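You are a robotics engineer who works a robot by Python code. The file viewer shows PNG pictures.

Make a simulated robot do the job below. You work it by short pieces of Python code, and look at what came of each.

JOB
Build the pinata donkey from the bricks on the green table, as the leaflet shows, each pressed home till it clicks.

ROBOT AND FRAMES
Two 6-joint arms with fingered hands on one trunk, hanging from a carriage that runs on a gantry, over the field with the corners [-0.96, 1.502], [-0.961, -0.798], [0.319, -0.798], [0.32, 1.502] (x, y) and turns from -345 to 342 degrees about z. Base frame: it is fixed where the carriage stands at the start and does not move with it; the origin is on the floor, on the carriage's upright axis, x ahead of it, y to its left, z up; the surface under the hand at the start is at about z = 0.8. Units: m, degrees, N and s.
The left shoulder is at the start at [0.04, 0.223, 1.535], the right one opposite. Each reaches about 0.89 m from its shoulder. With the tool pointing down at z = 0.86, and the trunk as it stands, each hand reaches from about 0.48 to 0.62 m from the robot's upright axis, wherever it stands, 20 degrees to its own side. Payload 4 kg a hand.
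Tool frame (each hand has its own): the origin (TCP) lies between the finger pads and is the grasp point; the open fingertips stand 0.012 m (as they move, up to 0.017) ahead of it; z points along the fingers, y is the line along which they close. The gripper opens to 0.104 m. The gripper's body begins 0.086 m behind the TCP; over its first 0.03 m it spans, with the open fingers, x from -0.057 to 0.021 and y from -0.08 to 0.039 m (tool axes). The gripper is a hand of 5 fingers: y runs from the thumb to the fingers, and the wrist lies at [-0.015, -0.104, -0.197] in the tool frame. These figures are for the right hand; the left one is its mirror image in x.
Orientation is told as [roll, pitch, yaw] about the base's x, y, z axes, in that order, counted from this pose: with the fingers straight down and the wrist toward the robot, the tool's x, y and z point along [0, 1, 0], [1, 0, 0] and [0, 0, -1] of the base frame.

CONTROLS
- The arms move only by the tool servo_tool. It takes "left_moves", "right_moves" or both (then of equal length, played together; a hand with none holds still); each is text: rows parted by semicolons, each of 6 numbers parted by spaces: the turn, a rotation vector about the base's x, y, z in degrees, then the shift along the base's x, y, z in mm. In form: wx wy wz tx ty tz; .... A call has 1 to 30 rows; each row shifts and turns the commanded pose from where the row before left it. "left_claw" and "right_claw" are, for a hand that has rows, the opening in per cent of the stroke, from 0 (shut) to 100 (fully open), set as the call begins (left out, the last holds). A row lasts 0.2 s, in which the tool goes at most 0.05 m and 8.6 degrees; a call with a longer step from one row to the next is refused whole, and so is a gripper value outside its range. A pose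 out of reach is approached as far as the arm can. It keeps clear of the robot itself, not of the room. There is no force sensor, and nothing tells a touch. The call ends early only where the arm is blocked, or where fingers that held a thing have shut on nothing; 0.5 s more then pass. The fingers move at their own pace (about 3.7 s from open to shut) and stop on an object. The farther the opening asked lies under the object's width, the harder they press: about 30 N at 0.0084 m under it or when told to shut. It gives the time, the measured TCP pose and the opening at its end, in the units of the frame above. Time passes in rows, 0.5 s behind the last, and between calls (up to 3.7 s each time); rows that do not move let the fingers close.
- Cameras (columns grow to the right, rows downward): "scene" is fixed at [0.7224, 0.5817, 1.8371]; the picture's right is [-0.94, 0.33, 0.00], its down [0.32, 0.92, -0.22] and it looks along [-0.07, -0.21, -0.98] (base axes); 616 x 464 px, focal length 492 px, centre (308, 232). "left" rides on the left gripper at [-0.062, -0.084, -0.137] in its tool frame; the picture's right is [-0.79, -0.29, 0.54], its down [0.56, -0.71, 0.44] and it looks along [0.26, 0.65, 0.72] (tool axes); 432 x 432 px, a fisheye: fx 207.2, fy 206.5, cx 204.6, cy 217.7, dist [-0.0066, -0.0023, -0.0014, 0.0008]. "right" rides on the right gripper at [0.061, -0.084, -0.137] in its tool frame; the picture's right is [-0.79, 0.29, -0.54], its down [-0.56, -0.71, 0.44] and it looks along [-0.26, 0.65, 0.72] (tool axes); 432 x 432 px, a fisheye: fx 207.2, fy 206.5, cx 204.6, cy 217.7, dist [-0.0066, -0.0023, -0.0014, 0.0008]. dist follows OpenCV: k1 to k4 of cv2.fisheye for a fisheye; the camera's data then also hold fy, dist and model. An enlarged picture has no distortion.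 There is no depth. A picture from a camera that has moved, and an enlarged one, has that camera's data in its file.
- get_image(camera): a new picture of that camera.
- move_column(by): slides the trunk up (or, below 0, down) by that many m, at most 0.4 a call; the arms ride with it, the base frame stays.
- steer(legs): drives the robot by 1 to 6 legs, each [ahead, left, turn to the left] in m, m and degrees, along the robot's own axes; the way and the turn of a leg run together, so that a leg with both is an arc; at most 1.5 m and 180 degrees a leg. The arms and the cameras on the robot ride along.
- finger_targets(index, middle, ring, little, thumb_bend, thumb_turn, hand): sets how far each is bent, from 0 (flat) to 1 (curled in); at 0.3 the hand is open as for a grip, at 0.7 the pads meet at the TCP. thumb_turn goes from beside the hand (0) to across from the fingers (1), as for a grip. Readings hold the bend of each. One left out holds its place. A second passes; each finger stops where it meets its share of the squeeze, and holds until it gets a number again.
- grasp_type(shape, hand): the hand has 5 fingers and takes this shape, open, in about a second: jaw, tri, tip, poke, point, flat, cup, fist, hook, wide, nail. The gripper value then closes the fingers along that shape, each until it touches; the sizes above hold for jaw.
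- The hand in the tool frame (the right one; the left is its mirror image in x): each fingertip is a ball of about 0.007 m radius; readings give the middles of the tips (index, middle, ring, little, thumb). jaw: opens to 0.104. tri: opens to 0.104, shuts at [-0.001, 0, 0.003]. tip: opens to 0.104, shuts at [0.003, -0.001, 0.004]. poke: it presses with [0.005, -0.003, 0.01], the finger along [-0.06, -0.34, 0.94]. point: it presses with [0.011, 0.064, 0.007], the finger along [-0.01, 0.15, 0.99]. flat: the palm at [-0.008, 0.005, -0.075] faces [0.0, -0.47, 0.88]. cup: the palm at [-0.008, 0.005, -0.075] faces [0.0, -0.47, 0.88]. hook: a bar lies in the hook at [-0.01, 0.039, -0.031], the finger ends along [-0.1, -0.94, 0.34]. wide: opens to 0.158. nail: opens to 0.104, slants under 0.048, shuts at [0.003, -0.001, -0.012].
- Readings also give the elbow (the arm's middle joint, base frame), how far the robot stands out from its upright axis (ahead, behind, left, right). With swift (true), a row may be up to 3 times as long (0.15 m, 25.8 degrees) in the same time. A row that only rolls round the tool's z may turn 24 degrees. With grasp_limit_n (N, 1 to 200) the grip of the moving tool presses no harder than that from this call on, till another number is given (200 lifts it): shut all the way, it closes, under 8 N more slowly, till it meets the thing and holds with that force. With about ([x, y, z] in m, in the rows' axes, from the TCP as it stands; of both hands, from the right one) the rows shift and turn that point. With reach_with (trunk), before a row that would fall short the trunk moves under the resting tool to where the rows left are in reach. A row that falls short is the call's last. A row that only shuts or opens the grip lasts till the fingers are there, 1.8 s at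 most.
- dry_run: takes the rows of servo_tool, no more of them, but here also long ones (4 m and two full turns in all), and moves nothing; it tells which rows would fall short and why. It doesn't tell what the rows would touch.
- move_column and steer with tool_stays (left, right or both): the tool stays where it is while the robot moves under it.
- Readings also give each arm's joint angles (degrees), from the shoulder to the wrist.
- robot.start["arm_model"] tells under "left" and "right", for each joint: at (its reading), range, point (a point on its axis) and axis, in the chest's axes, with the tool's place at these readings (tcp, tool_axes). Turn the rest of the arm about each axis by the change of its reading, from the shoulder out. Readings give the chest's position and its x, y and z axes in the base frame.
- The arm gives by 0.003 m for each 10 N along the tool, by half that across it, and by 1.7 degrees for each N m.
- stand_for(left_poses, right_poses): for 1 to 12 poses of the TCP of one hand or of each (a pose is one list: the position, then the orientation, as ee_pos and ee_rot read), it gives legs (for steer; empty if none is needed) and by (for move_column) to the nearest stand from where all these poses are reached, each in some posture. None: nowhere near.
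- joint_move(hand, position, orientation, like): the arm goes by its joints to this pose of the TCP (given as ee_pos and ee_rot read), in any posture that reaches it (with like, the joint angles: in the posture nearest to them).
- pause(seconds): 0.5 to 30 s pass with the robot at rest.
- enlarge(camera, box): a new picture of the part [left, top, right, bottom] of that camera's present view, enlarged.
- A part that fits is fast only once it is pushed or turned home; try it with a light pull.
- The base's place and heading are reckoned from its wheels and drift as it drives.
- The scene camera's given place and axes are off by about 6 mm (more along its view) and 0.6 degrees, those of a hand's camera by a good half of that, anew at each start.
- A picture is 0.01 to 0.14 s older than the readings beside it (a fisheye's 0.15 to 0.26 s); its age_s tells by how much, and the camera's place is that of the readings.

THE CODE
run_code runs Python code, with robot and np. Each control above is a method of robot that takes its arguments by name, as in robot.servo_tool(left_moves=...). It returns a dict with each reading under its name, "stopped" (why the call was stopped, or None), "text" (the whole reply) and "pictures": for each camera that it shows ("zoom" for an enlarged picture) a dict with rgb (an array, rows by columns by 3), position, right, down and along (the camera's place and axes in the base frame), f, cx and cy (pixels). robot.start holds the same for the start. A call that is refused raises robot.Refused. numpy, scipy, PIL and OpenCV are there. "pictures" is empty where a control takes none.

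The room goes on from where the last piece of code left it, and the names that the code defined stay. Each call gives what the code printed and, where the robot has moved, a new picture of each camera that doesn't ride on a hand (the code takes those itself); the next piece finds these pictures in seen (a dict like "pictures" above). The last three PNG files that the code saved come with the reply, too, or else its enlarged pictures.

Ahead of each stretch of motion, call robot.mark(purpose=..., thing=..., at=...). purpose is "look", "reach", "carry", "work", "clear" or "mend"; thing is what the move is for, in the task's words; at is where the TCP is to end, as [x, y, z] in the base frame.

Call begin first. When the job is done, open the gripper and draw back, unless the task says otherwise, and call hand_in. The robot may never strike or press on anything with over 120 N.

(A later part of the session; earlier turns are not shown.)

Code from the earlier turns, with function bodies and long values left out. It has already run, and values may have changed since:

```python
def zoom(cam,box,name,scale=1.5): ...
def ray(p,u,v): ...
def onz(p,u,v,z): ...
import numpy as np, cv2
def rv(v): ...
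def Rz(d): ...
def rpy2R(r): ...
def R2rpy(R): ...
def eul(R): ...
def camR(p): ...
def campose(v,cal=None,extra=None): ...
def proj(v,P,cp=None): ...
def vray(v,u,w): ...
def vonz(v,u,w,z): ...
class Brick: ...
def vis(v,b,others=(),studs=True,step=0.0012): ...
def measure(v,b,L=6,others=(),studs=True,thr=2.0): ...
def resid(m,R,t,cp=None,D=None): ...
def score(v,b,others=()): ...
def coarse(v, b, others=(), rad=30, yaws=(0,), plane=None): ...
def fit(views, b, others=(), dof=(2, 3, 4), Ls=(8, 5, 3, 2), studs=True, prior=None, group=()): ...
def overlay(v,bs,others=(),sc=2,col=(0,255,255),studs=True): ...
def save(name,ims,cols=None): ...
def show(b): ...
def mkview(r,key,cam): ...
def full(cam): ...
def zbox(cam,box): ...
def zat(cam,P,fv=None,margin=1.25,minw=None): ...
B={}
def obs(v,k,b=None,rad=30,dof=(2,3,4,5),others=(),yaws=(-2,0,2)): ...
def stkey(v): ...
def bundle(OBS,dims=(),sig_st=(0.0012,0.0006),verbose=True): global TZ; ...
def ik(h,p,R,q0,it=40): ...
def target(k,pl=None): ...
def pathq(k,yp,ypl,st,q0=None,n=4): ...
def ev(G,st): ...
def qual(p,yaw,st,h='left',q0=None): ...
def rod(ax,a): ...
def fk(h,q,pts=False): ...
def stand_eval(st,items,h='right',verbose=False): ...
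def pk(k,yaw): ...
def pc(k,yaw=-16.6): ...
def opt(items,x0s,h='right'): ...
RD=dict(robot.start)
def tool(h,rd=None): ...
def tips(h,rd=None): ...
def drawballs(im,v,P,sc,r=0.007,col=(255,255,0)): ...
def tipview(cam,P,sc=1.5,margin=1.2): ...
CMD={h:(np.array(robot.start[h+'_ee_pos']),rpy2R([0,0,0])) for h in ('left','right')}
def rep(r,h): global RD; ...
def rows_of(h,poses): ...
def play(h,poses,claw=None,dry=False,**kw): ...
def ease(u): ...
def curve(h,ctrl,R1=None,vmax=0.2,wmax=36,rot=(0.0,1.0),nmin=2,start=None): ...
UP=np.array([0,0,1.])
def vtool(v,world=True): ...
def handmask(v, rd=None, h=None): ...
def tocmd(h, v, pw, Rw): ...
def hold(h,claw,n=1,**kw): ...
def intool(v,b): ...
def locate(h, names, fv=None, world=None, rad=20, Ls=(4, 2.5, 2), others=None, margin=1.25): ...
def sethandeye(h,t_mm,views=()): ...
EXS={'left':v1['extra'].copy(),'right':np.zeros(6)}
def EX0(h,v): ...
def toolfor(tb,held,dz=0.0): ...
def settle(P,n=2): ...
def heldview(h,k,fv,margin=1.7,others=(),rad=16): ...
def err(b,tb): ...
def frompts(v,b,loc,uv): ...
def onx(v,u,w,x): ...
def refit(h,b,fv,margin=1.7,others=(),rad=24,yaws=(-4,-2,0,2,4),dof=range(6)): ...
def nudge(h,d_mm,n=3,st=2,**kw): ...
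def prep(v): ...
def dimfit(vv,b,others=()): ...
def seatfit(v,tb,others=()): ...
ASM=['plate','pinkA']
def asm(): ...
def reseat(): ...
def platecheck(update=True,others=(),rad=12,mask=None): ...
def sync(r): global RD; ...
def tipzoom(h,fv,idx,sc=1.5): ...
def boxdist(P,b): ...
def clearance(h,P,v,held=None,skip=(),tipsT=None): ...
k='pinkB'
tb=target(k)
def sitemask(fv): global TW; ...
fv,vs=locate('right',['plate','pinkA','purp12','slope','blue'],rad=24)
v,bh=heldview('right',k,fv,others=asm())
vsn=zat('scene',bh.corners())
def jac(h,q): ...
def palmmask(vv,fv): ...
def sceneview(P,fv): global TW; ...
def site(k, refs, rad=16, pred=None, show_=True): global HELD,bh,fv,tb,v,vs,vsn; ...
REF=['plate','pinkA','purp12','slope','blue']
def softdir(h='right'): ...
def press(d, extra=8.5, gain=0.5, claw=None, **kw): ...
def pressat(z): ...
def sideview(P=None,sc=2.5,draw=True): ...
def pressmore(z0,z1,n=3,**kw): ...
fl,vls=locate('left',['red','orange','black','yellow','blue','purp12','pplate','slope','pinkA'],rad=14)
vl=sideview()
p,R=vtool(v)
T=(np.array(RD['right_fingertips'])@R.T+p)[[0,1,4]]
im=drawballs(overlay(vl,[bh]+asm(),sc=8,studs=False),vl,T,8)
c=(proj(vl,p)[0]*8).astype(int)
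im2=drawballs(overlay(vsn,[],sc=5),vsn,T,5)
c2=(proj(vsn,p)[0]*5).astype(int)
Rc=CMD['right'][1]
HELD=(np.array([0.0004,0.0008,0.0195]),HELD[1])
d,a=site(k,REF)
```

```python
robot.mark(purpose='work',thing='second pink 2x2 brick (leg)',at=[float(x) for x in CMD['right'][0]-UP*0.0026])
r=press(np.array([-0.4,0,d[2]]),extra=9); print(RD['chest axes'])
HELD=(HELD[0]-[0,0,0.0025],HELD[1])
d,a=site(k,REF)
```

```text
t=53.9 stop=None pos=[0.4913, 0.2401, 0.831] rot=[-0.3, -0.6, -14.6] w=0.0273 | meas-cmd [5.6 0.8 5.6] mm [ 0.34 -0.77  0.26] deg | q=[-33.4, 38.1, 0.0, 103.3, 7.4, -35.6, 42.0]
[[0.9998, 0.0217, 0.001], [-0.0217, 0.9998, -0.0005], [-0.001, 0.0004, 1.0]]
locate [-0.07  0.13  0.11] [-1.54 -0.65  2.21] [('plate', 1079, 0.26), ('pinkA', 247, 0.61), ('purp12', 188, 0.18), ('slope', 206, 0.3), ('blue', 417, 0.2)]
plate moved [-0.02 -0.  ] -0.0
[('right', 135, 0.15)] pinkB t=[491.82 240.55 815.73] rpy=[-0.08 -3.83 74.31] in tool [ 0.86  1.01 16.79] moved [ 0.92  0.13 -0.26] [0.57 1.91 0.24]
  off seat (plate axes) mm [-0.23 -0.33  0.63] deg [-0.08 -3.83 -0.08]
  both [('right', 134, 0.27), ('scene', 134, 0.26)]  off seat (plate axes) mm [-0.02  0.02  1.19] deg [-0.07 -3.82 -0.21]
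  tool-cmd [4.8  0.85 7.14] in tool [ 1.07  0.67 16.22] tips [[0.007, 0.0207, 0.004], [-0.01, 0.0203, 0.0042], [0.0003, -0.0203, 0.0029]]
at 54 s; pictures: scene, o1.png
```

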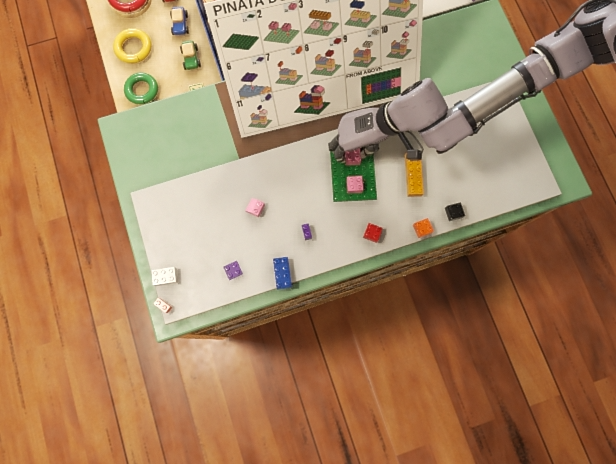

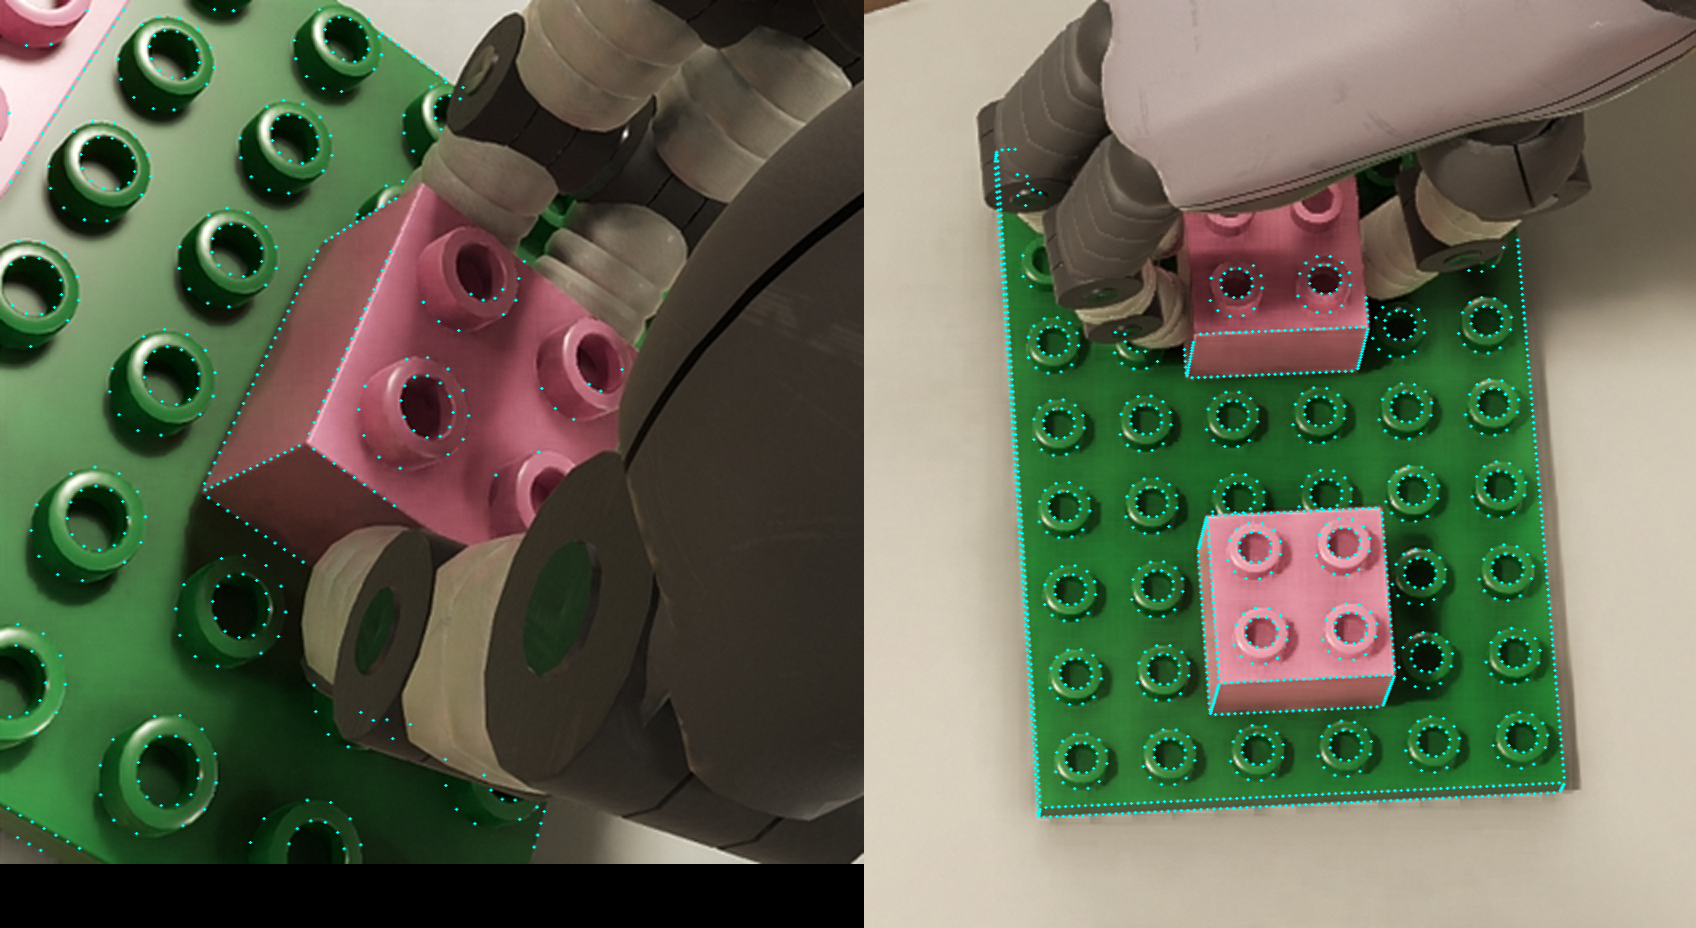

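```python
Rc=CMD['right'][1]
OFF=np.array([-0.86,1.3,0.4])/1000   # tool(world) - command, unloaded, at the site
SD=np.array([0.55,-0.2,0])
def toppose(k,x=0,y=0,z=0):
    tb=target(k); return tb.t+B['plate'].R@np.array([x/1000,y/1000,tb.size()[2]+0.0043+0.0124+z/1000])-OFF
def toppress(k,x,y,extra,z0=4):
    zs=[z for z in (2.5,) if z<z0]+list(np.linspace(0,-extra,max(3,int(extra/3)+1)))
    return [(toppose(k,x,y,z)-SD*max(0,-z)/1000,CMD['right'][1]) for z in zs]
r=play('right',[(pressat(z),Rc) for z in (-5,-1.5)])
pt=toppose(k,3,1.5,6)
robot.mark(purpose='work',thing='second pink 2x2 brick (leg)',at=[float(x) for x in toppose(k,3,1.5,0)])
r=play('right',curve('right',[CMD['right'][0]+UP*0.02,pt],nmin=4),claw=36)
r=play('right',[CMD['right']],claw=0,grasp_limit_n=10); print(r['right_fingertips'])
def topsite(k,refs,rad=16):
    global fv,vs,v,vsn
    f0=full('right'); f0['extra']=EXS['right']; others=[B[k]]
    vsn=sceneview(np.concatenate([g.corners() for g in asm()+[B[k]]]),f0)
    pl0=B['plate'].copy(); fit([vsn],B['plate'],others,Ls=(6,4,2,2),group=[g for g in asm() if g.name!=k]); 
    Q=B['plate'].R@pl0.R.T; bq=B[k].copy(); bq.R=Q@bq.R; bq.t=Q@(bq.t-pl0.t)+B['plate'].t; reseat()
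    fv,vs=locate('right',refs,f0,rad=rad); EXS['right']=fv['extra']; tb=target(k)
    print('plate moved',np.round((B['plate'].t-pl0.t)[:2]*1000,2),round(eul(Q)[2],2))
    v=zat('right',bq.corners(),fv,1.7 if bq.nx<4 else 1.15); v['extra']=fv['extra']; handmask(v); vsn['wt']=1.5; best=None
    for q in (bq,tb.copy()):
        o=fit([v,vsn],q,asm(),dof=(0,1,5),Ls=(8,5)); o=fit([v,vsn],q,asm(),dof=range(6),Ls=(3,2,2),prior=[.1,.1,.02,.001,.001,.01])
        m=measure(v,q,2,asm()); s=(abs(resid(m,q.R,q.t))<0.6).sum()
        if best is None or s>best[0]: best=(s,q,o)
    B[k]=best[1]; print('  both',best[2],end=''); d,a=err(B[k],tb)
    p,R=vtool(v); T=(np.array(RD['right_fingertips'])@R.T+p)[[0,1,4]]
    print('  tool-cmd',np.round((p-CMD['right'][0])*1000,2),'chest tilt',[RD['chest axes'][i][2] for i in (0,1)],'tips from seat',np.round((T-tb.t)@B['plate'].R*1000,1).tolist())
    save('o1.png',[overlay(v,[B[k]]+[g for g in asm() if g.name!=k]),overlay(vsn,[B[k]]+[g for g in asm() if g.name!=k])[:,200:1032]]); return d,a
r=play('right',settle(toppress(k,3,1.5,11,6)))
d,a=topsite(k,REF)
```

```text
t=54.8 stop=None pos=[0.4909, 0.2396, 0.8321] rot=[-0.5, 0.1, -15.0] w=0.0264 | meas-cmd [ 0.6 -0.5 -0.8] mm [ 0.33 -0.04 -0.14] deg | q=[-33.1, 38.4, 0.0, 103.9, 8.0, -37.0, 41.9]
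t=56.1 stop=None pos=[0.4919, 0.2435, 0.8565] rot=[-0.5, 0.2, -15.0] w=0.0368 | meas-cmd [ 0.1  0.6 -0. ] mm [ 0.35  0.06 -0.14] deg | q=[-35.7, 42.4, 0.0, 108.5, 7.5, -39.4, 46.8]
t=58.0 stop=None pos=[0.4919, 0.2436, 0.8564] rot=[-0.5, 0.2, -15.0] w=0.0000 | meas-cmd [ 0.1  0.7 -0.1] mm [ 0.35  0.06 -0.14] deg | q=[-35.7, 42.4, 0.0, 108.5, 7.6, -39.4, 46.7]
[[0.0061, 0.0043, 0.004], [-0.0101, 0.0026, 0.0034], [-0.0264, -0.0068, -0.0565], [-0.042, -0.0088, -0.0622], [0.0003, -0.0062, 0.0031]]
t=59.6 stop=None pos=[0.4913, 0.2445, 0.8499] rot=[-0.4, -0.4, -14.7] w=0.0000 | meas-cmd [ 5.6 -0.6 10.4] mm [ 0.3  -0.55  0.16] deg | q=[-35.2, 40.5, 0.0, 107.4, 6.9, -38.2, 45.3]
locate [-0.43  0.08 -0.26] [-1.18  1.6   0.45] [('plate', 1157, 0.42), ('pinkA', 251, 0.49), ('purp12', 188, 1.19), ('slope', 203, 0.6), ('blue', 418, 0.41)]
plate moved [-1.94 -0.28] 0.07
  both [('right', 136, 0.37), ('scene', 100, 0.54)]  off seat (plate axes) mm [-0.38 -0.02 -0.57] deg [-0.28 -0.6  -0.46]
  tool-cmd [ 5.15  1.89 12.05] chest tilt [0.0009, -0.0015] tips from seat [[12.8, -2.0, 31.8], [-3.3, 0.0, 33.8], [6.8, 5.7, 34.5]]
at 60 s; pictures: scene, o1.png
```

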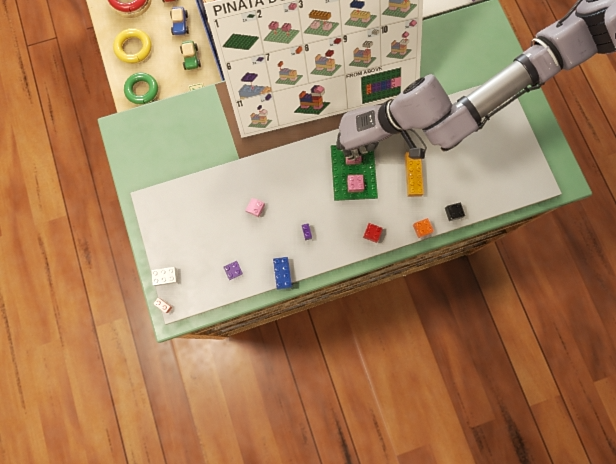

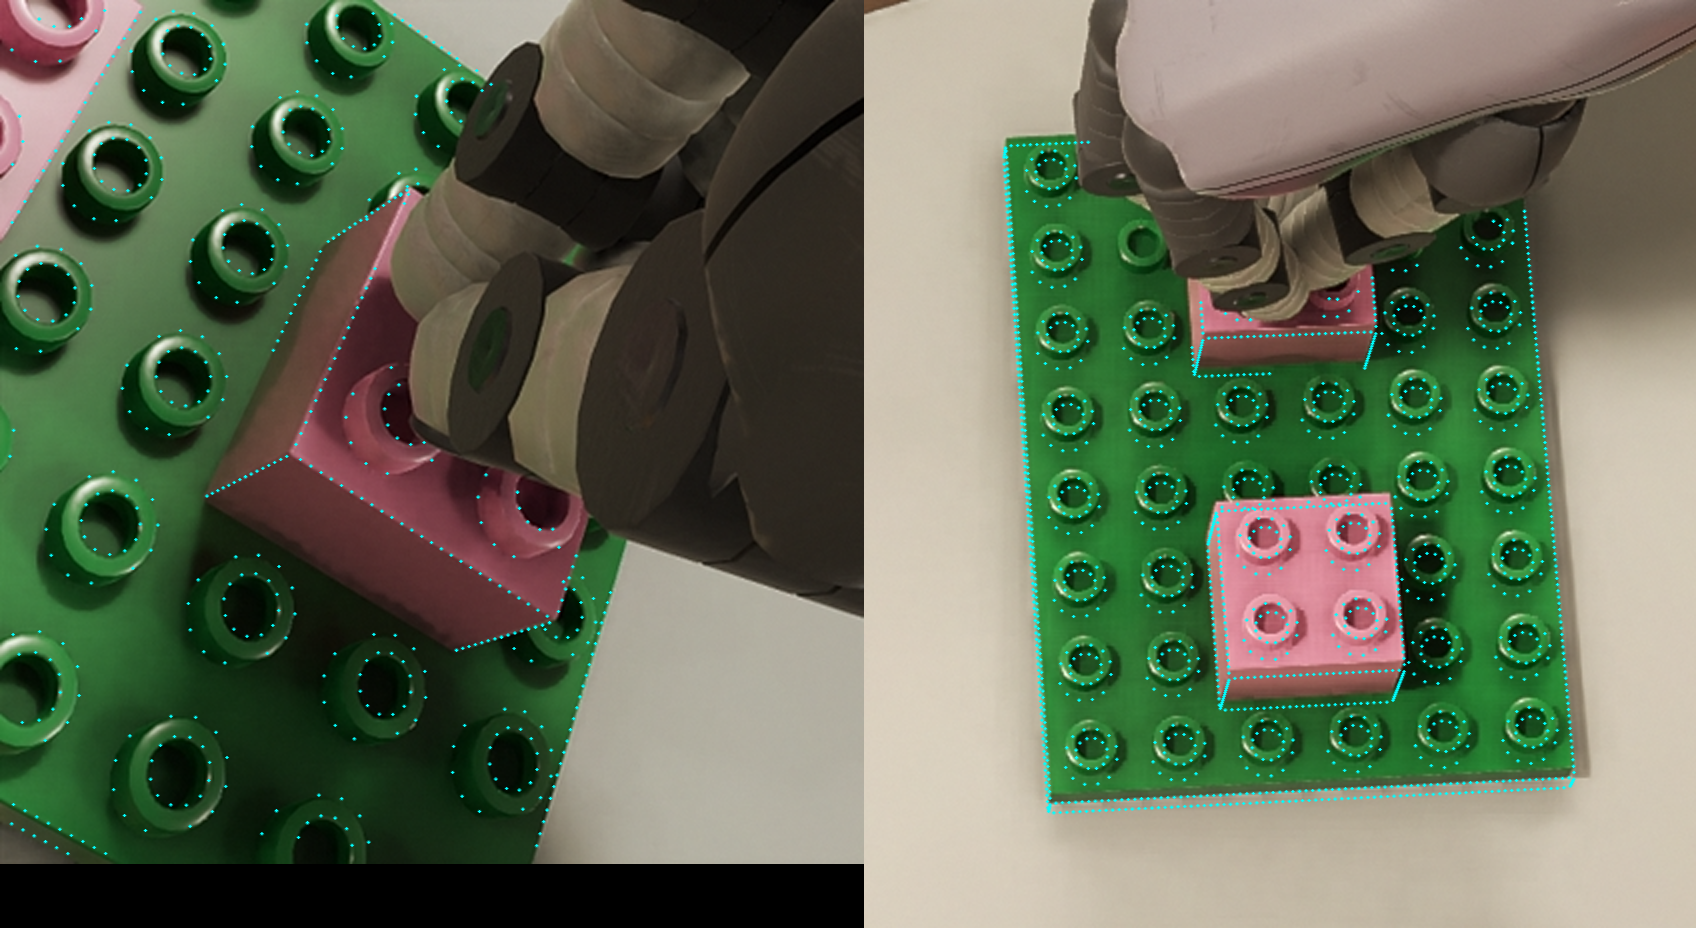

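```python
def fitplate(vsn,others,skip=None):
    pl=B['plate']; G=[g for g in asm()[1:] if g.name!=skip]
    coarse(vsn,pl,list(others)+G,rad=18,yaws=(-3,-2,-1,0,1,2,3)); G=[target(g.name) for g in G]
    o=fit([vsn],pl,others,Ls=(4,3,2,2),group=G); return o
import inspect
def site(k,refs,rad=16,show_=True):
    global fv,vs,v,bh,tb,vsn,HELD
    f0=full('right'); f0['extra']=EXS['right']; p,R=vtool(f0); B[k].t=p+R@HELD[0]; B[k].R=R@HELD[1]
    vsn=sceneview(np.concatenate([g.corners() for g in asm()+[B[k]]]),f0)
    t0=B['plate'].t.copy(); y0=eul(B['plate'].R)[2]
    o=fitplate(vsn,[B[k]]); reseat()
    fv,vs=locate('right',refs,f0,rad=rad); EXS['right']=fv['extra']; tb=target(k)
    print('plate moved',np.round((B['plate'].t-t0)[:2]*1000,2),round(eul(B['plate'].R)[2]-y0,2),o)
    v,bh=heldview('right',k,fv,margin=1.6 if B[k].nx<4 else 1.1,others=asm(),rad=rad+6); err(bh,tb)
    vsn['wt']=1.5; o=fit([v,vsn],bh,asm(),dof=range(6),Ls=(3,2,2)); print('  both',o,end=''); d,a=err(bh,tb)
    HELD=intool(v,bh); B[k]=bh.copy(); print('  tool-cmd',np.round((vtool(v)[0]-CMD['right'][0])*1000,2),'in tool',np.round(HELD[0]*1000,2),'chest tilt',[RD['chest axes'][i][2] for i in (0,1)],'tips',[RD['right_fingertips'][i] for i in (0,1,4)])
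    if show_: save('o1.png',[overlay(v,[bh]+asm()),overlay(vsn,[bh]+asm())[:,200:1032]])
    return d,a
def topsite(k,refs,rad=16):
    global fv,vs,v,vsn
    f0=full('right'); f0['extra']=EXS['right']; others=[B[k]]
    vsn=sceneview(np.concatenate([g.corners() for g in asm()+[B[k]]]),f0)
    pl0=B['plate'].copy(); o=fitplate(vsn,others,k)
    Q=B['plate'].R@pl0.R.T; bq=B[k].copy(); bq.R=Q@bq.R; bq.t=Q@(bq.t-pl0.t)+B['plate'].t; reseat(); B[k]=bq
    fv,vs=locate('right',refs,f0,rad=rad); EXS['right']=fv['extra']; tb=target(k)
    print('plate moved',np.round((B['plate'].t-pl0.t)[:2]*1000,2),round(eul(Q)[2],2),o)
    v=zat('right',bq.corners(),fv,1.7 if bq.nx<4 else 1.15); v['extra']=fv['extra']; handmask(v); vsn['wt']=1.5; best=None
    for q in (bq.copy(),tb.copy()):
        o=fit([v,vsn],q,asm(),dof=(0,1,5),Ls=(8,5)); o=fit([v,vsn],q,asm(),dof=range(6),Ls=(3,2,2),prior=[.1,.1,.02,.001,.001,.01])
        m=measure(v,q,2,asm()); s=(abs(resid(m,q.R,q.t))<0.6).sum()
        if best is None or s>best[0]: best=(s,q,o)
    B[k]=best[1]; print('  both',best[2],end=''); d,a=err(B[k],tb)
    p,R=vtool(v); T=(np.array(RD['right_fingertips'])@R.T+p)[[0,1,4]]
    print('  tool-cmd',np.round((p-CMD['right'][0])*1000,2),'chest tilt',[RD['chest axes'][i][2] for i in (0,1)],'tips from seat',np.round((T-tb.t)@B['plate'].R*1000,1).tolist())
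    save('o1.png',[overlay(v,[B[k]]+[g for g in asm() if g.name!=k]),overlay(vsn,[B[k]]+[g for g in asm() if g.name!=k])[:,200:1032]]); return d,a
d,a=topsite(k,REF); print(RD['right_fingertips'],RD['right_bend'])
vl=sideview(); c=(proj(vl,vtool(v)[0])[0]*6).astype(int); save('o2.png',overlay(vl,[],sc=6)[c[1]-400:c[1]+400,c[0]-400:c[0]+400])
```

```text
locate [-0.16  0.05  0.13] [-1.94 -1.3   0.7 ] [('plate', 1156, 0.22), ('pinkA', 251, 0.52), ('purp12', 188, 0.24), ('slope', 206, 0.34), ('blue', 421, 0.22)]
plate moved [-0.5  -1.75] 0.04 [('scene', 1549, 0.2)]
  both [('right', 177, 0.15), ('scene', 95, 0.17)]  off seat (plate axes) mm [-0.02 -0.03  0.18] deg [-0.43  0.4  -0.11]
  tool-cmd [ 5.    0.07 11.94] chest tilt [0.0009, -0.0015] tips from seat [[12.9, -2.3, 31.7], [-3.2, -0.4, 33.6], [6.8, 5.4, 34.4]]
[[0.0064, 0.0026, 0.0046], [-0.0097, 0.0004, 0.0028], [-0.0268, -0.0046, -0.0656], [-0.0425, -0.0065, -0.0698], [0.0004, -0.0052, 0.0019]] [0.7, 0.72, 1.0, 1.0, 0.7, 1.0]
at 60 s; pictures: o1.png, o2.png
```

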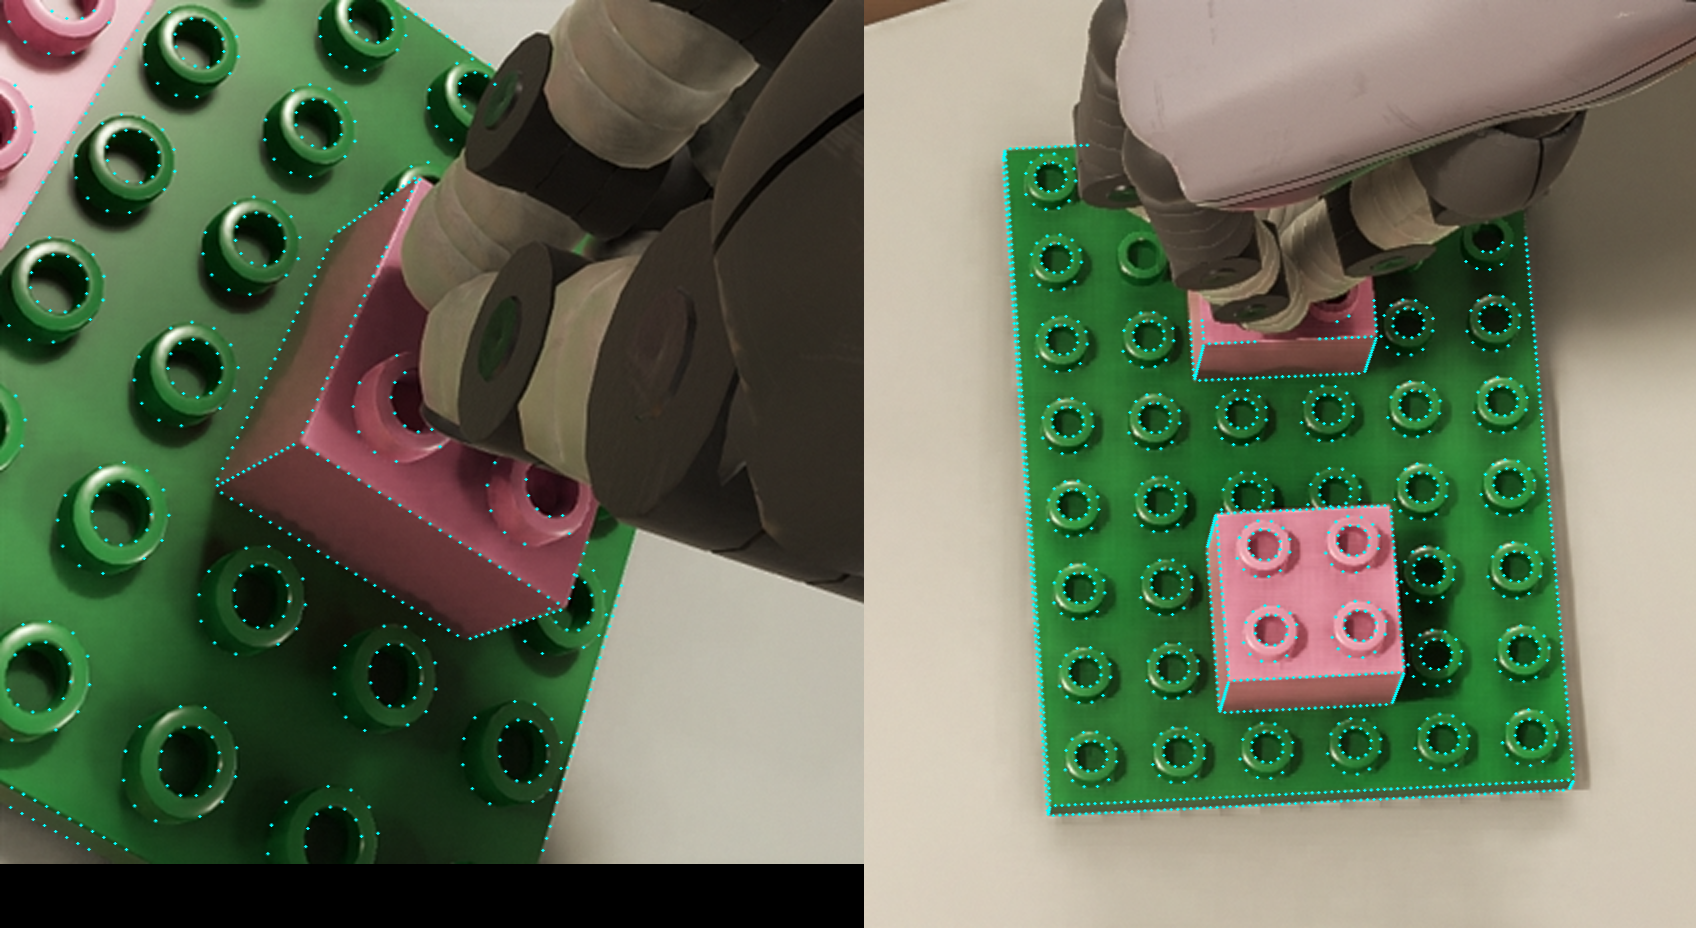

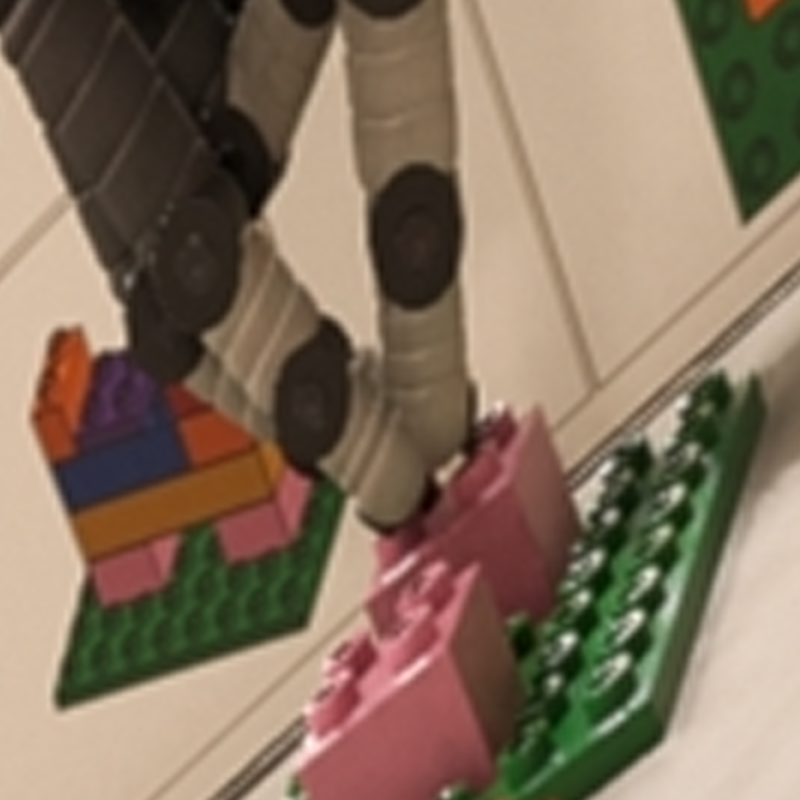

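```python
p_old=vtool(fv)[0]; sethandeye('right',[0.7,1.2,-2.5],[fv,v]); EXS['right']=fv['extra']; OFF=OFF+vtool(fv)[0]-p_old; print(OFF*1000)
ASM.append('pinkB'); reseat(); SD=np.array([0.47,-0.15,0])
PALM=np.array([(500,340),(560,322),(700,372),(780,415),(864,370),(864,864),(690,760),(610,640),(570,555),(455,540),(465,470),(520,420)])/2
_pm=np.zeros((432,432),np.uint8); cv2.fillPoly(_pm,[PALM.astype(np.int32)],1)
_hm=handmask
def handmask(v,rd=None,h=None):
    _hm(v,rd,h)
    if v['cam']=='right':
        H,W=v['rgb'].shape[:2]; yy,xx=np.mgrid[0:H,0:W]; x=(xx-v['cx'])/v['f']; y=(yy-v['cy'])/v['f']; r=np.hypot(x,y)+1e-9; th=np.arctan(r)
        v['mask']|=_pm[np.clip((206.5*th*y/r+217.7).astype(int),0,431),np.clip((207.2*th*x/r+204.6).astype(int),0,431)]>0
    return v
def autoref(f0,skip=(),n=6):
    R,t=campose(f0); out=[]
    for k,b in B.items():
        if k in skip: continue
        d=b.t+UP*0.01-t; L=np.linalg.norm(d); uv=proj(f0,b.t+UP*0.01)[0]
        if d@R[:,2]/L>np.cos(np.radians(53)) and not _pm[int(np.clip(uv[1],0,431)),int(np.clip(uv[0],0,431))]: out.append((L,k))
    return [k for L,k in sorted(out)[:n]]
def here(skip=(),rad=20):
    global fv,vs
    f0=full('right'); f0['extra']=EXS['right']; fv,vs=locate('right',autoref(f0,skip),f0,rad=rad); EXS['right']=fv['extra']; return fv
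ROFF=rv(np.radians([0.25,-0.1,0.0]))   # tool(world) = ROFF @ command
def grasppose(k,yaw,z=0.0165,x=-0.0006):
    b=B[k]; Rw=rpy2R([0,0,yaw]); return b.t-Rw@np.array([x,0,z]),Rw
NAME=dict(yellow='yellow 2x6 brick',blue='blue 2x4 brick',orange='orange 2x2 brick',pplate='purple 2x2 plate',or12='orange 1x2 brick (tail)',red='red 2x2 brick',white='white 2x3 brick',slope='pink slope brick',purp12='purple 1x2 brick')
def fl3(p): return [float(x) for x in p]
k='yellow'; pw,Rw=grasppose(k,eul(B[k].R)[2]-90+0.5); pg=pw-OFF; Rg=ROFF.T@Rw
pu=CMD['right'][0]+np.array([0.55,-0.2,1])*0.011
P=[((CMD['right'][0]+pu)/2,CMD['right'][1]),(pu+UP*0.002,CMD['right'][1])]
P+=curve('right',[pu+UP*0.05,pg+UP*0.10,pg],Rg,vmax=0.15,rot=(0.1,0.8),start=P[-1])
TOPEN=np.array([[0.0085,0.032,0.004],[-0.0102,0.032,0.004],[0,-0.033,0.003]])
print(play('right',P,dry=True)[:60])
robot.mark(purpose='reach',thing=NAME[k],at=fl3(pg))
r=play('right',settle(P),claw=48)
here(); bh=B[k].copy(); v=refit('right',bh,fv,margin=1.15,rad=10,yaws=(0,)); print(R2rpy(vtool(v)[1]),R2rpy(Rw))
save('o1.png',[overlay(v,[bh]),overlay(fv,[])])
```

```text
[-0.0598  0.316  -1.1973]
every row is in reach
right fingertips at the last pose, as 
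t=62.7 stop=None pos=[0.3753, 0.3195, 0.8252] rot=[-0.1, 0.3, -16.9] w=0.0506 | meas-cmd [-0.9 -0.2 -1.2] mm [0.24 0.22 0.09] deg | q=[-50.6, 26.3, 0.0, 113.6, -14.6, -32.8, 53.4]
locate [0.   0.06 0.13] [-2.03 -2.4  -0.15] [('black', 252, 0.29), ('orange', 289, 0.29), ('yellow', 357, 0.21), ('red', 271, 0.27), ('pinkA', 256, 0.2), ('plate', 539, 0.2)]
[('right', 360, 0.23)] yellow t=[376.03 319.29 808.35] rpy=[ 0.1   0.21 72.33] in tool [ 2.17 -0.17 16.6 ] | tool-cmd [-0.56 -2.58 -1.45]
[ -0.0512   0.1651 -16.7827] [  0.       0.     -16.9873]
at 63 s; pictures: scene, o1.png
```

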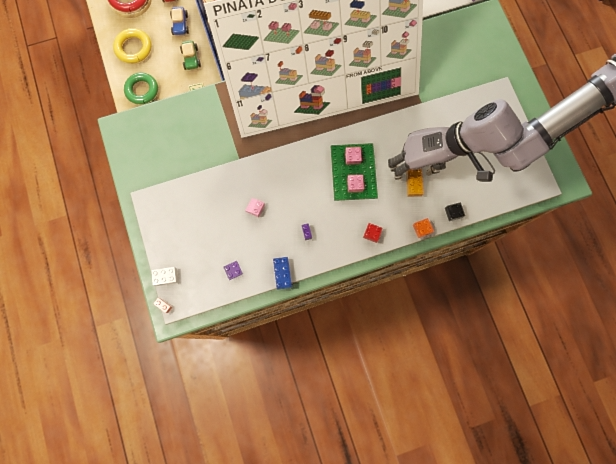

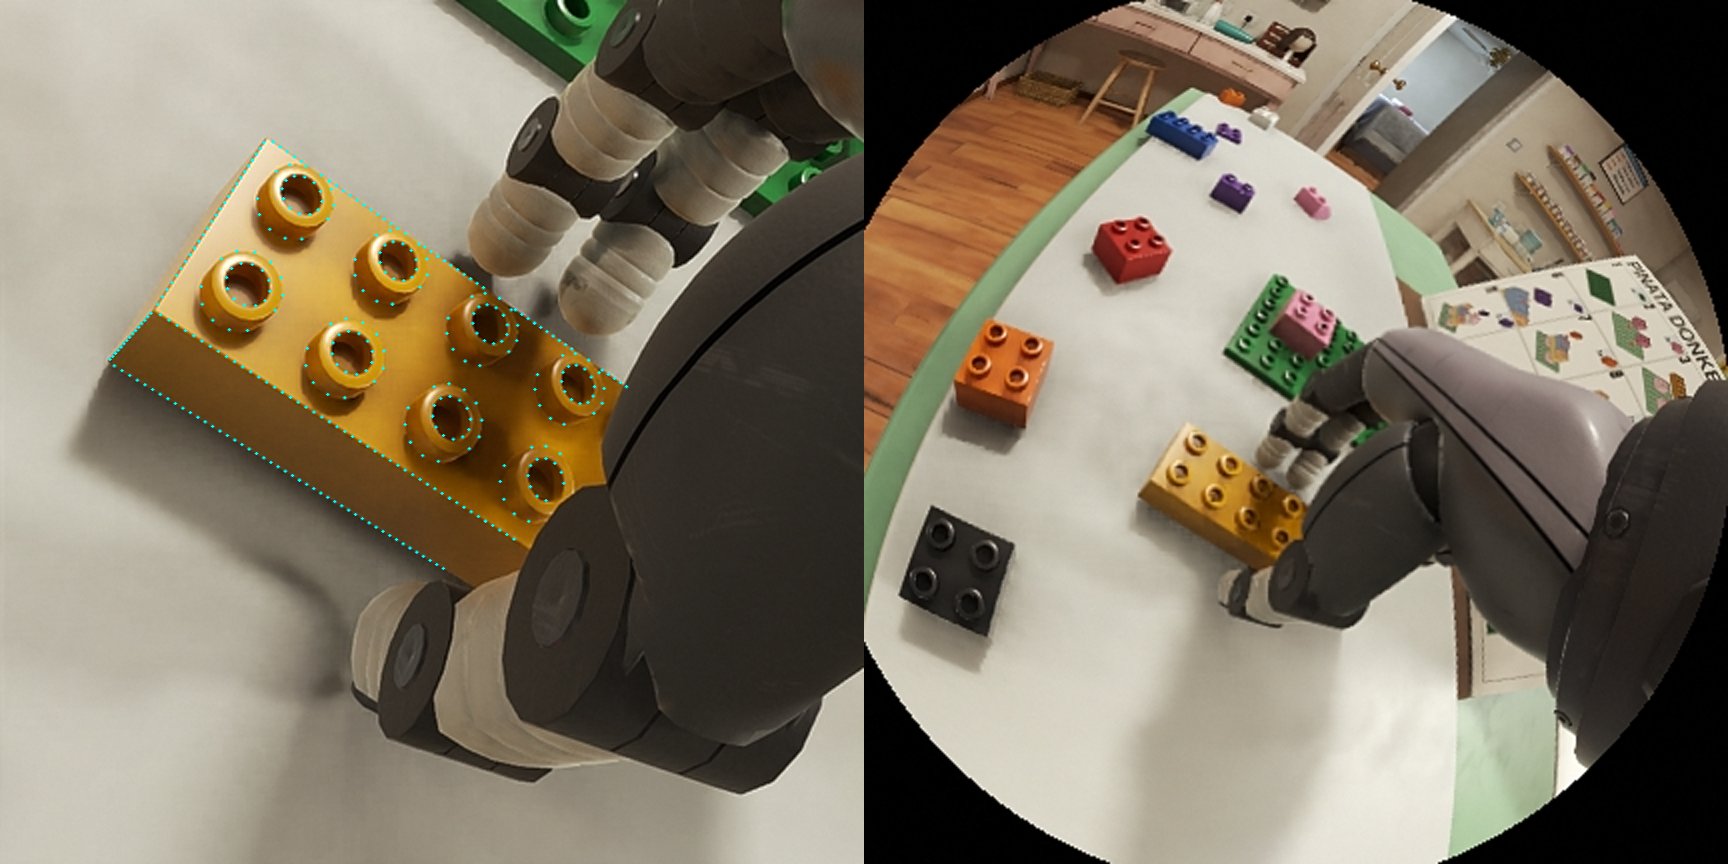

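```python
def grip(k,z=0.0165,x=-0.0006,force=10,claw=15,fix=True,margin=None):
    global bh,v,HELD
    t,Rr=intool(v,bh); p,R=vtool(v); dp=R@(t-np.array([x,-0.0001,z])); c=CMD['right']
    q=(c[0]+dp*(fix and np.linalg.norm(dp)>0.0008),c[1]); print('correct',np.round((q[0]-c[0])*1000,1))
    r=play('right',[q]*6,claw=claw,grasp_limit_n=force); print(r['right_fingertips'])
    here(skip=[k]); v=refit('right',bh,fv,margin=margin or (1.7 if bh.nx<4 else 1.15),rad=20); HELD=intool(v,bh); B[k]=bh.copy()
    return overlay(v,[bh])
def carry(k,hover=0.010,lift=0.09,drop=0.06,go=True):
    global tb
    tb=target(k); pw,Rw=toolfor(tb,HELD,hover); ph=pw-OFF; Rh=ROFF.T@Rw; p0=CMD['right'][0]
    P=curve('right',[p0+UP*(lift+max(0,ph[2]-p0[2]-0.03)),ph+UP*drop,ph],Rh,vmax=0.18,rot=(0.15,0.9)); o=clearance('right',P,v,k); t=play('right',P,dry=True); print(t[:200].split('\n')[0],R2rpy(Rh),len(P))
    if go and t.startswith('every') and min(list(o.values())+[9])>2:
        robot.mark(purpose='carry',thing=NAME[k],at=fl3(ph-UP*hover)); play('right',settle(P)); return True
    return False
im0=grip(k); save('o2.png',im0); platecheck()
if carry(k): d,a=site(k,['plate','pinkA','purp12','slope','blue','red'])
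```

```text
correct [ 0.7  2.7 -0.1]
t=64.4 stop=None pos=[0.3763, 0.3218, 0.8266] rot=[-0.1, 0.3, -16.9] w=0.0270 | meas-cmd [-0.6 -0.6  0.3] mm [0.24 0.22 0.09] deg | q=[-50.4, 25.5, 0.0, 113.9, -14.5, -33.1, 52.6]
[[0.0069, 0.0202, 0.0041], [-0.0101, 0.0207, 0.0036], [-0.0263, -0.0071, -0.0621], [-0.0421, -0.0104, -0.0669], [-0.0004, -0.0222, 0.003]]
locate [-0.13 -0.03  0.09] [-1.98 -2.09  0.74] [('black', 200, 0.24), ('orange', 289, 0.32), ('red', 269, 0.32), ('pinkA', 252, 0.23), ('plate', 544, 0.25), ('purp12', 162, 0.21)]
[('right', 315, 0.17)] yellow t=[374.83 319.51 808.42] rpy=[ 0.32 -0.55 72.5 ] in tool [-0.96 -0.43 16.78] | tool-cmd [-1.32 -2.12 -1.1 ]
plate moved [-0.01  0.03] -0.01 [('scene', 1502, 0.17)]
clearance mm {'pinkA': 5.9, 'pinkB': 5.9}
every row is in reach [ -0.8611  -0.0831 -14.8142] 9
t=66.7 stop=None pos=[0.4981, 0.2707, 0.8603] rot=[-0.7, 0.1, -14.9] w=0.0270 | meas-cmd [-0.4  0.3 -2. ] mm [ 0.2   0.14 -0.09] deg | q=[-33.3, 37.2, 0.0, 111.5, 6.1, -44.6, 42.7]
locate [0.02 0.18 0.16] [-0.59 -1.85 -1.82] [('plate', 853, 0.23), ('pinkA', 161, 0.47), ('purp12', 162, 0.41), ('slope', 204, 0.29), ('blue', 424, 0.26), ('red', 254, 0.31)]
plate moved [ 0.01 -0.06] 0.05 [('scene', 1136, 0.25)]
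[('right', 316, 0.22)] yellow t=[496.65 268.46 844.27] rpy=[ 0.33 -0.5  74.74] in tool [-0.92 -0.61 16.65] moved [ 0.04 -0.18 -0.13] [-0.04  0.56 -0.21]
  off seat (plate axes) mm [-1.41  0.75  9.97] deg [ 0.33 -0.5   0.21]
  both [('right', 310, 0.36), ('scene', 315, 0.34)]  off seat (plate axes) mm [-1.36  0.88 10.52] deg [0.13 0.12 0.19]
  tool-cmd [-0.88 -1.01 -1.37] in tool [-0.86 -0.74 16.1 ] chest tilt [0.0, 0.0] tips [[0.0069, 0.0202, 0.0041], [-0.0101, 0.0207, 0.0036], [-0.0004, -0.0222, 0.003]]
at 67 s; pictures: scene, o2.png, o1.png
```

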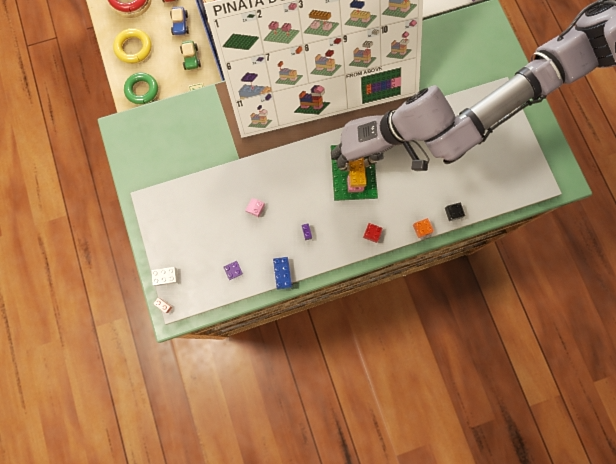

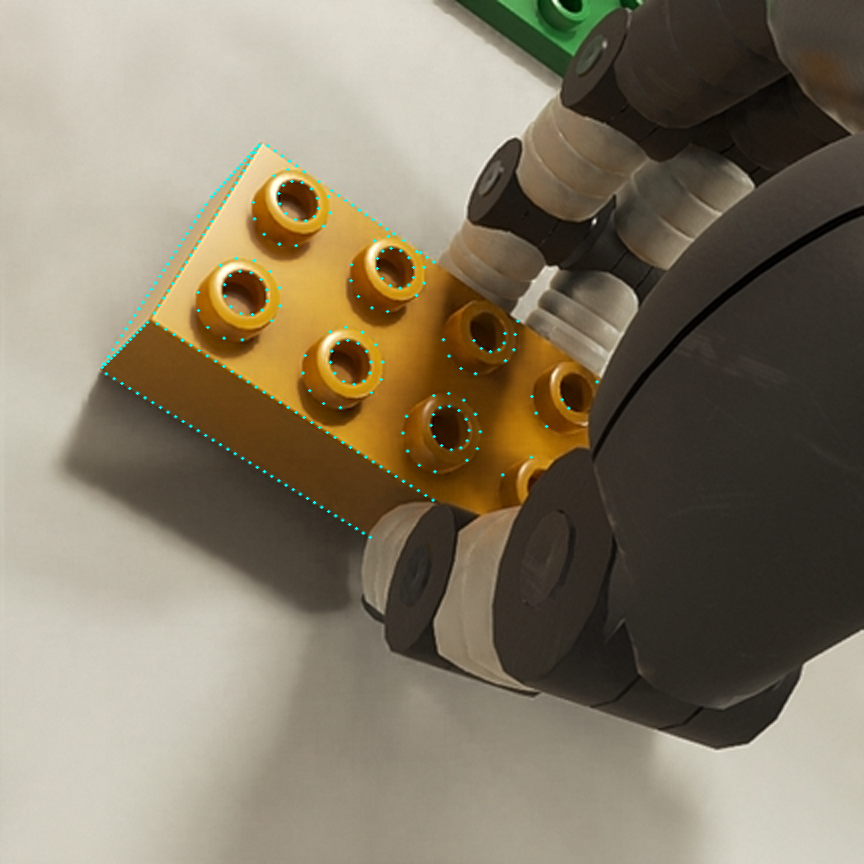

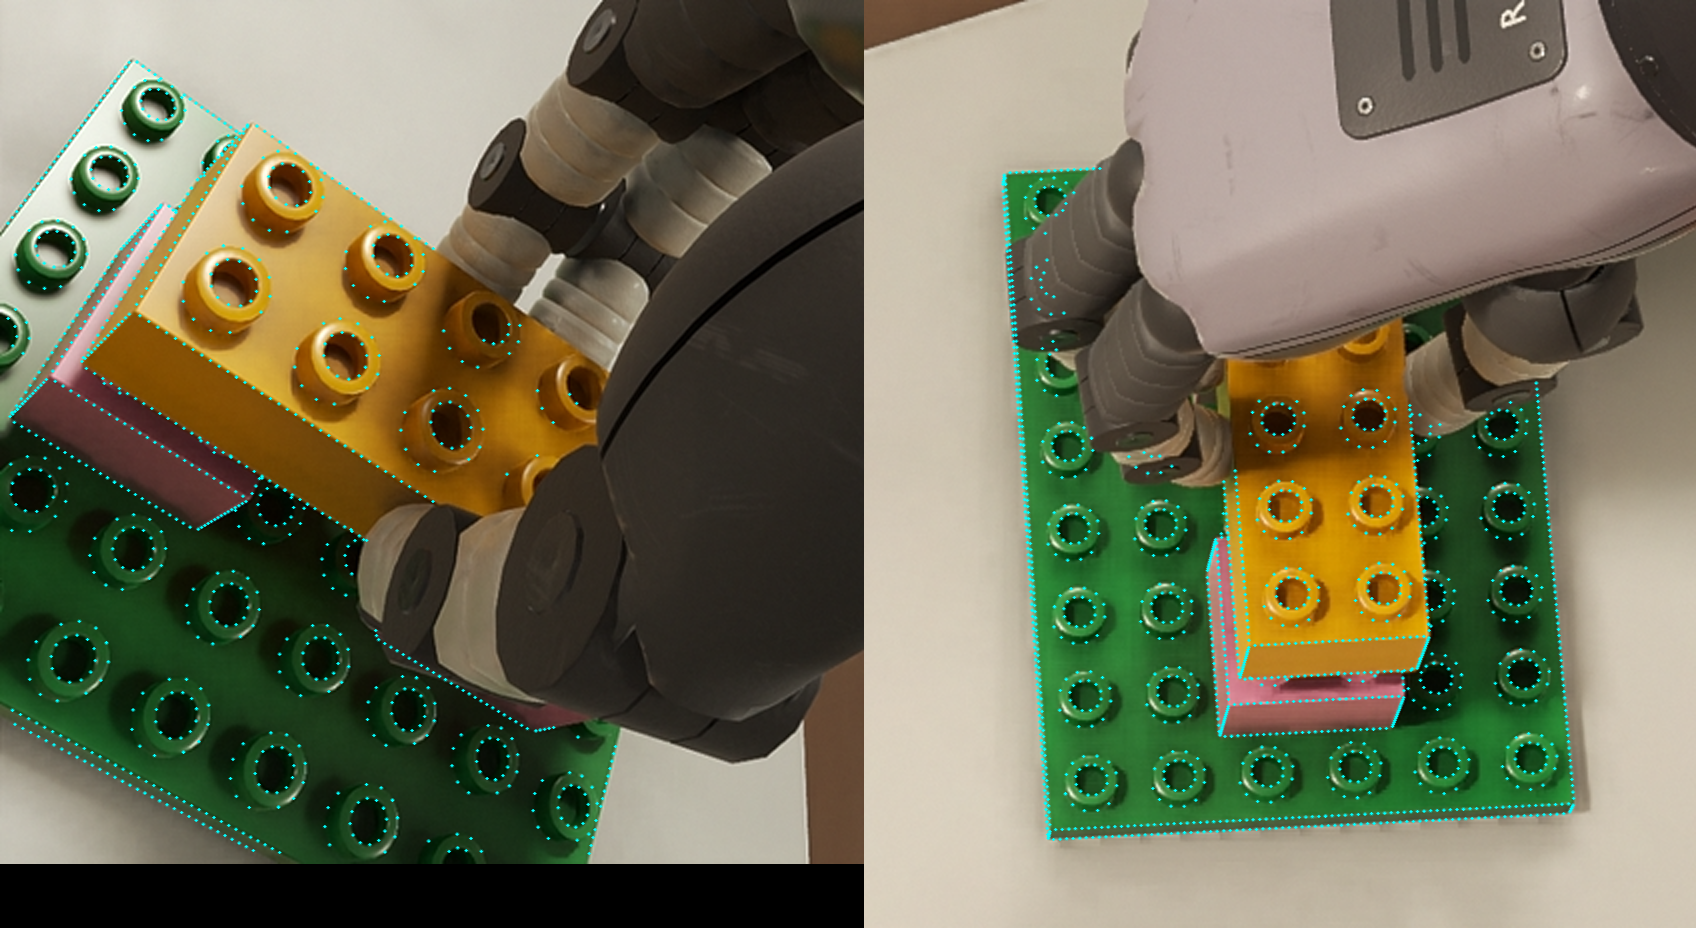

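```python
def approach(k,refs,z=0.0055):
    ph,Rh=tocmd('right',v,*toolfor(tb,HELD,z))
    play('right',settle(curve('right',[ph+UP*0.003,ph],Rh,nmin=3),3))
    return site(k,refs)
REF=['plate','pinkA','purp12','slope','blue','red']
d,a=approach(k,REF)
```

```text
t=68.0 stop=None pos=[0.4991, 0.2708, 0.8583] rot=[-0.7, 0.1, -14.9] w=0.0270 | meas-cmd [-0.5 -0.6  1. ] mm [0.12 0.29 0.1 ] deg | q=[-32.6, 36.2, 0.0, 110.9, 6.0, -44.5, 41.8]
locate [-0.08 -0.05  0.14] [-1.21 -0.48 -0.57] [('plate', 842, 0.24), ('pinkA', 156, 0.64), ('purp12', 164, 0.33), ('slope', 201, 0.27), ('blue', 424, 0.22), ('red', 254, 0.37)]
plate moved [-0.01 -0.01] -0.01 [('scene', 1082, 0.25)]
[('right', 313, 0.19)] yellow t=[498.17 269.42 840.87] rpy=[ 0.19 -0.36 74.68] in tool [-0.93 -0.57 16.66] moved [-0.06  0.17  0.56] [ 0.18  0.53 -0.01]
  off seat (plate axes) mm [-0.07 -0.46  6.56] deg [ 0.19 -0.36  0.15]
  both [('right', 312, 0.35), ('scene', 313, 0.22)]  off seat (plate axes) mm [ 0.03 -0.07  7.46] deg [0.21 0.22 0.15]
  tool-cmd [-0.6  -1.05  0.25] in tool [-0.84 -0.96 15.75] chest tilt [0.0, 0.0] tips [[0.0069, 0.0202, 0.0041], [-0.0101, 0.0207, 0.0036], [-0.0004, -0.0222, 0.003]]
at 68 s; pictures: scene, o1.png
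```

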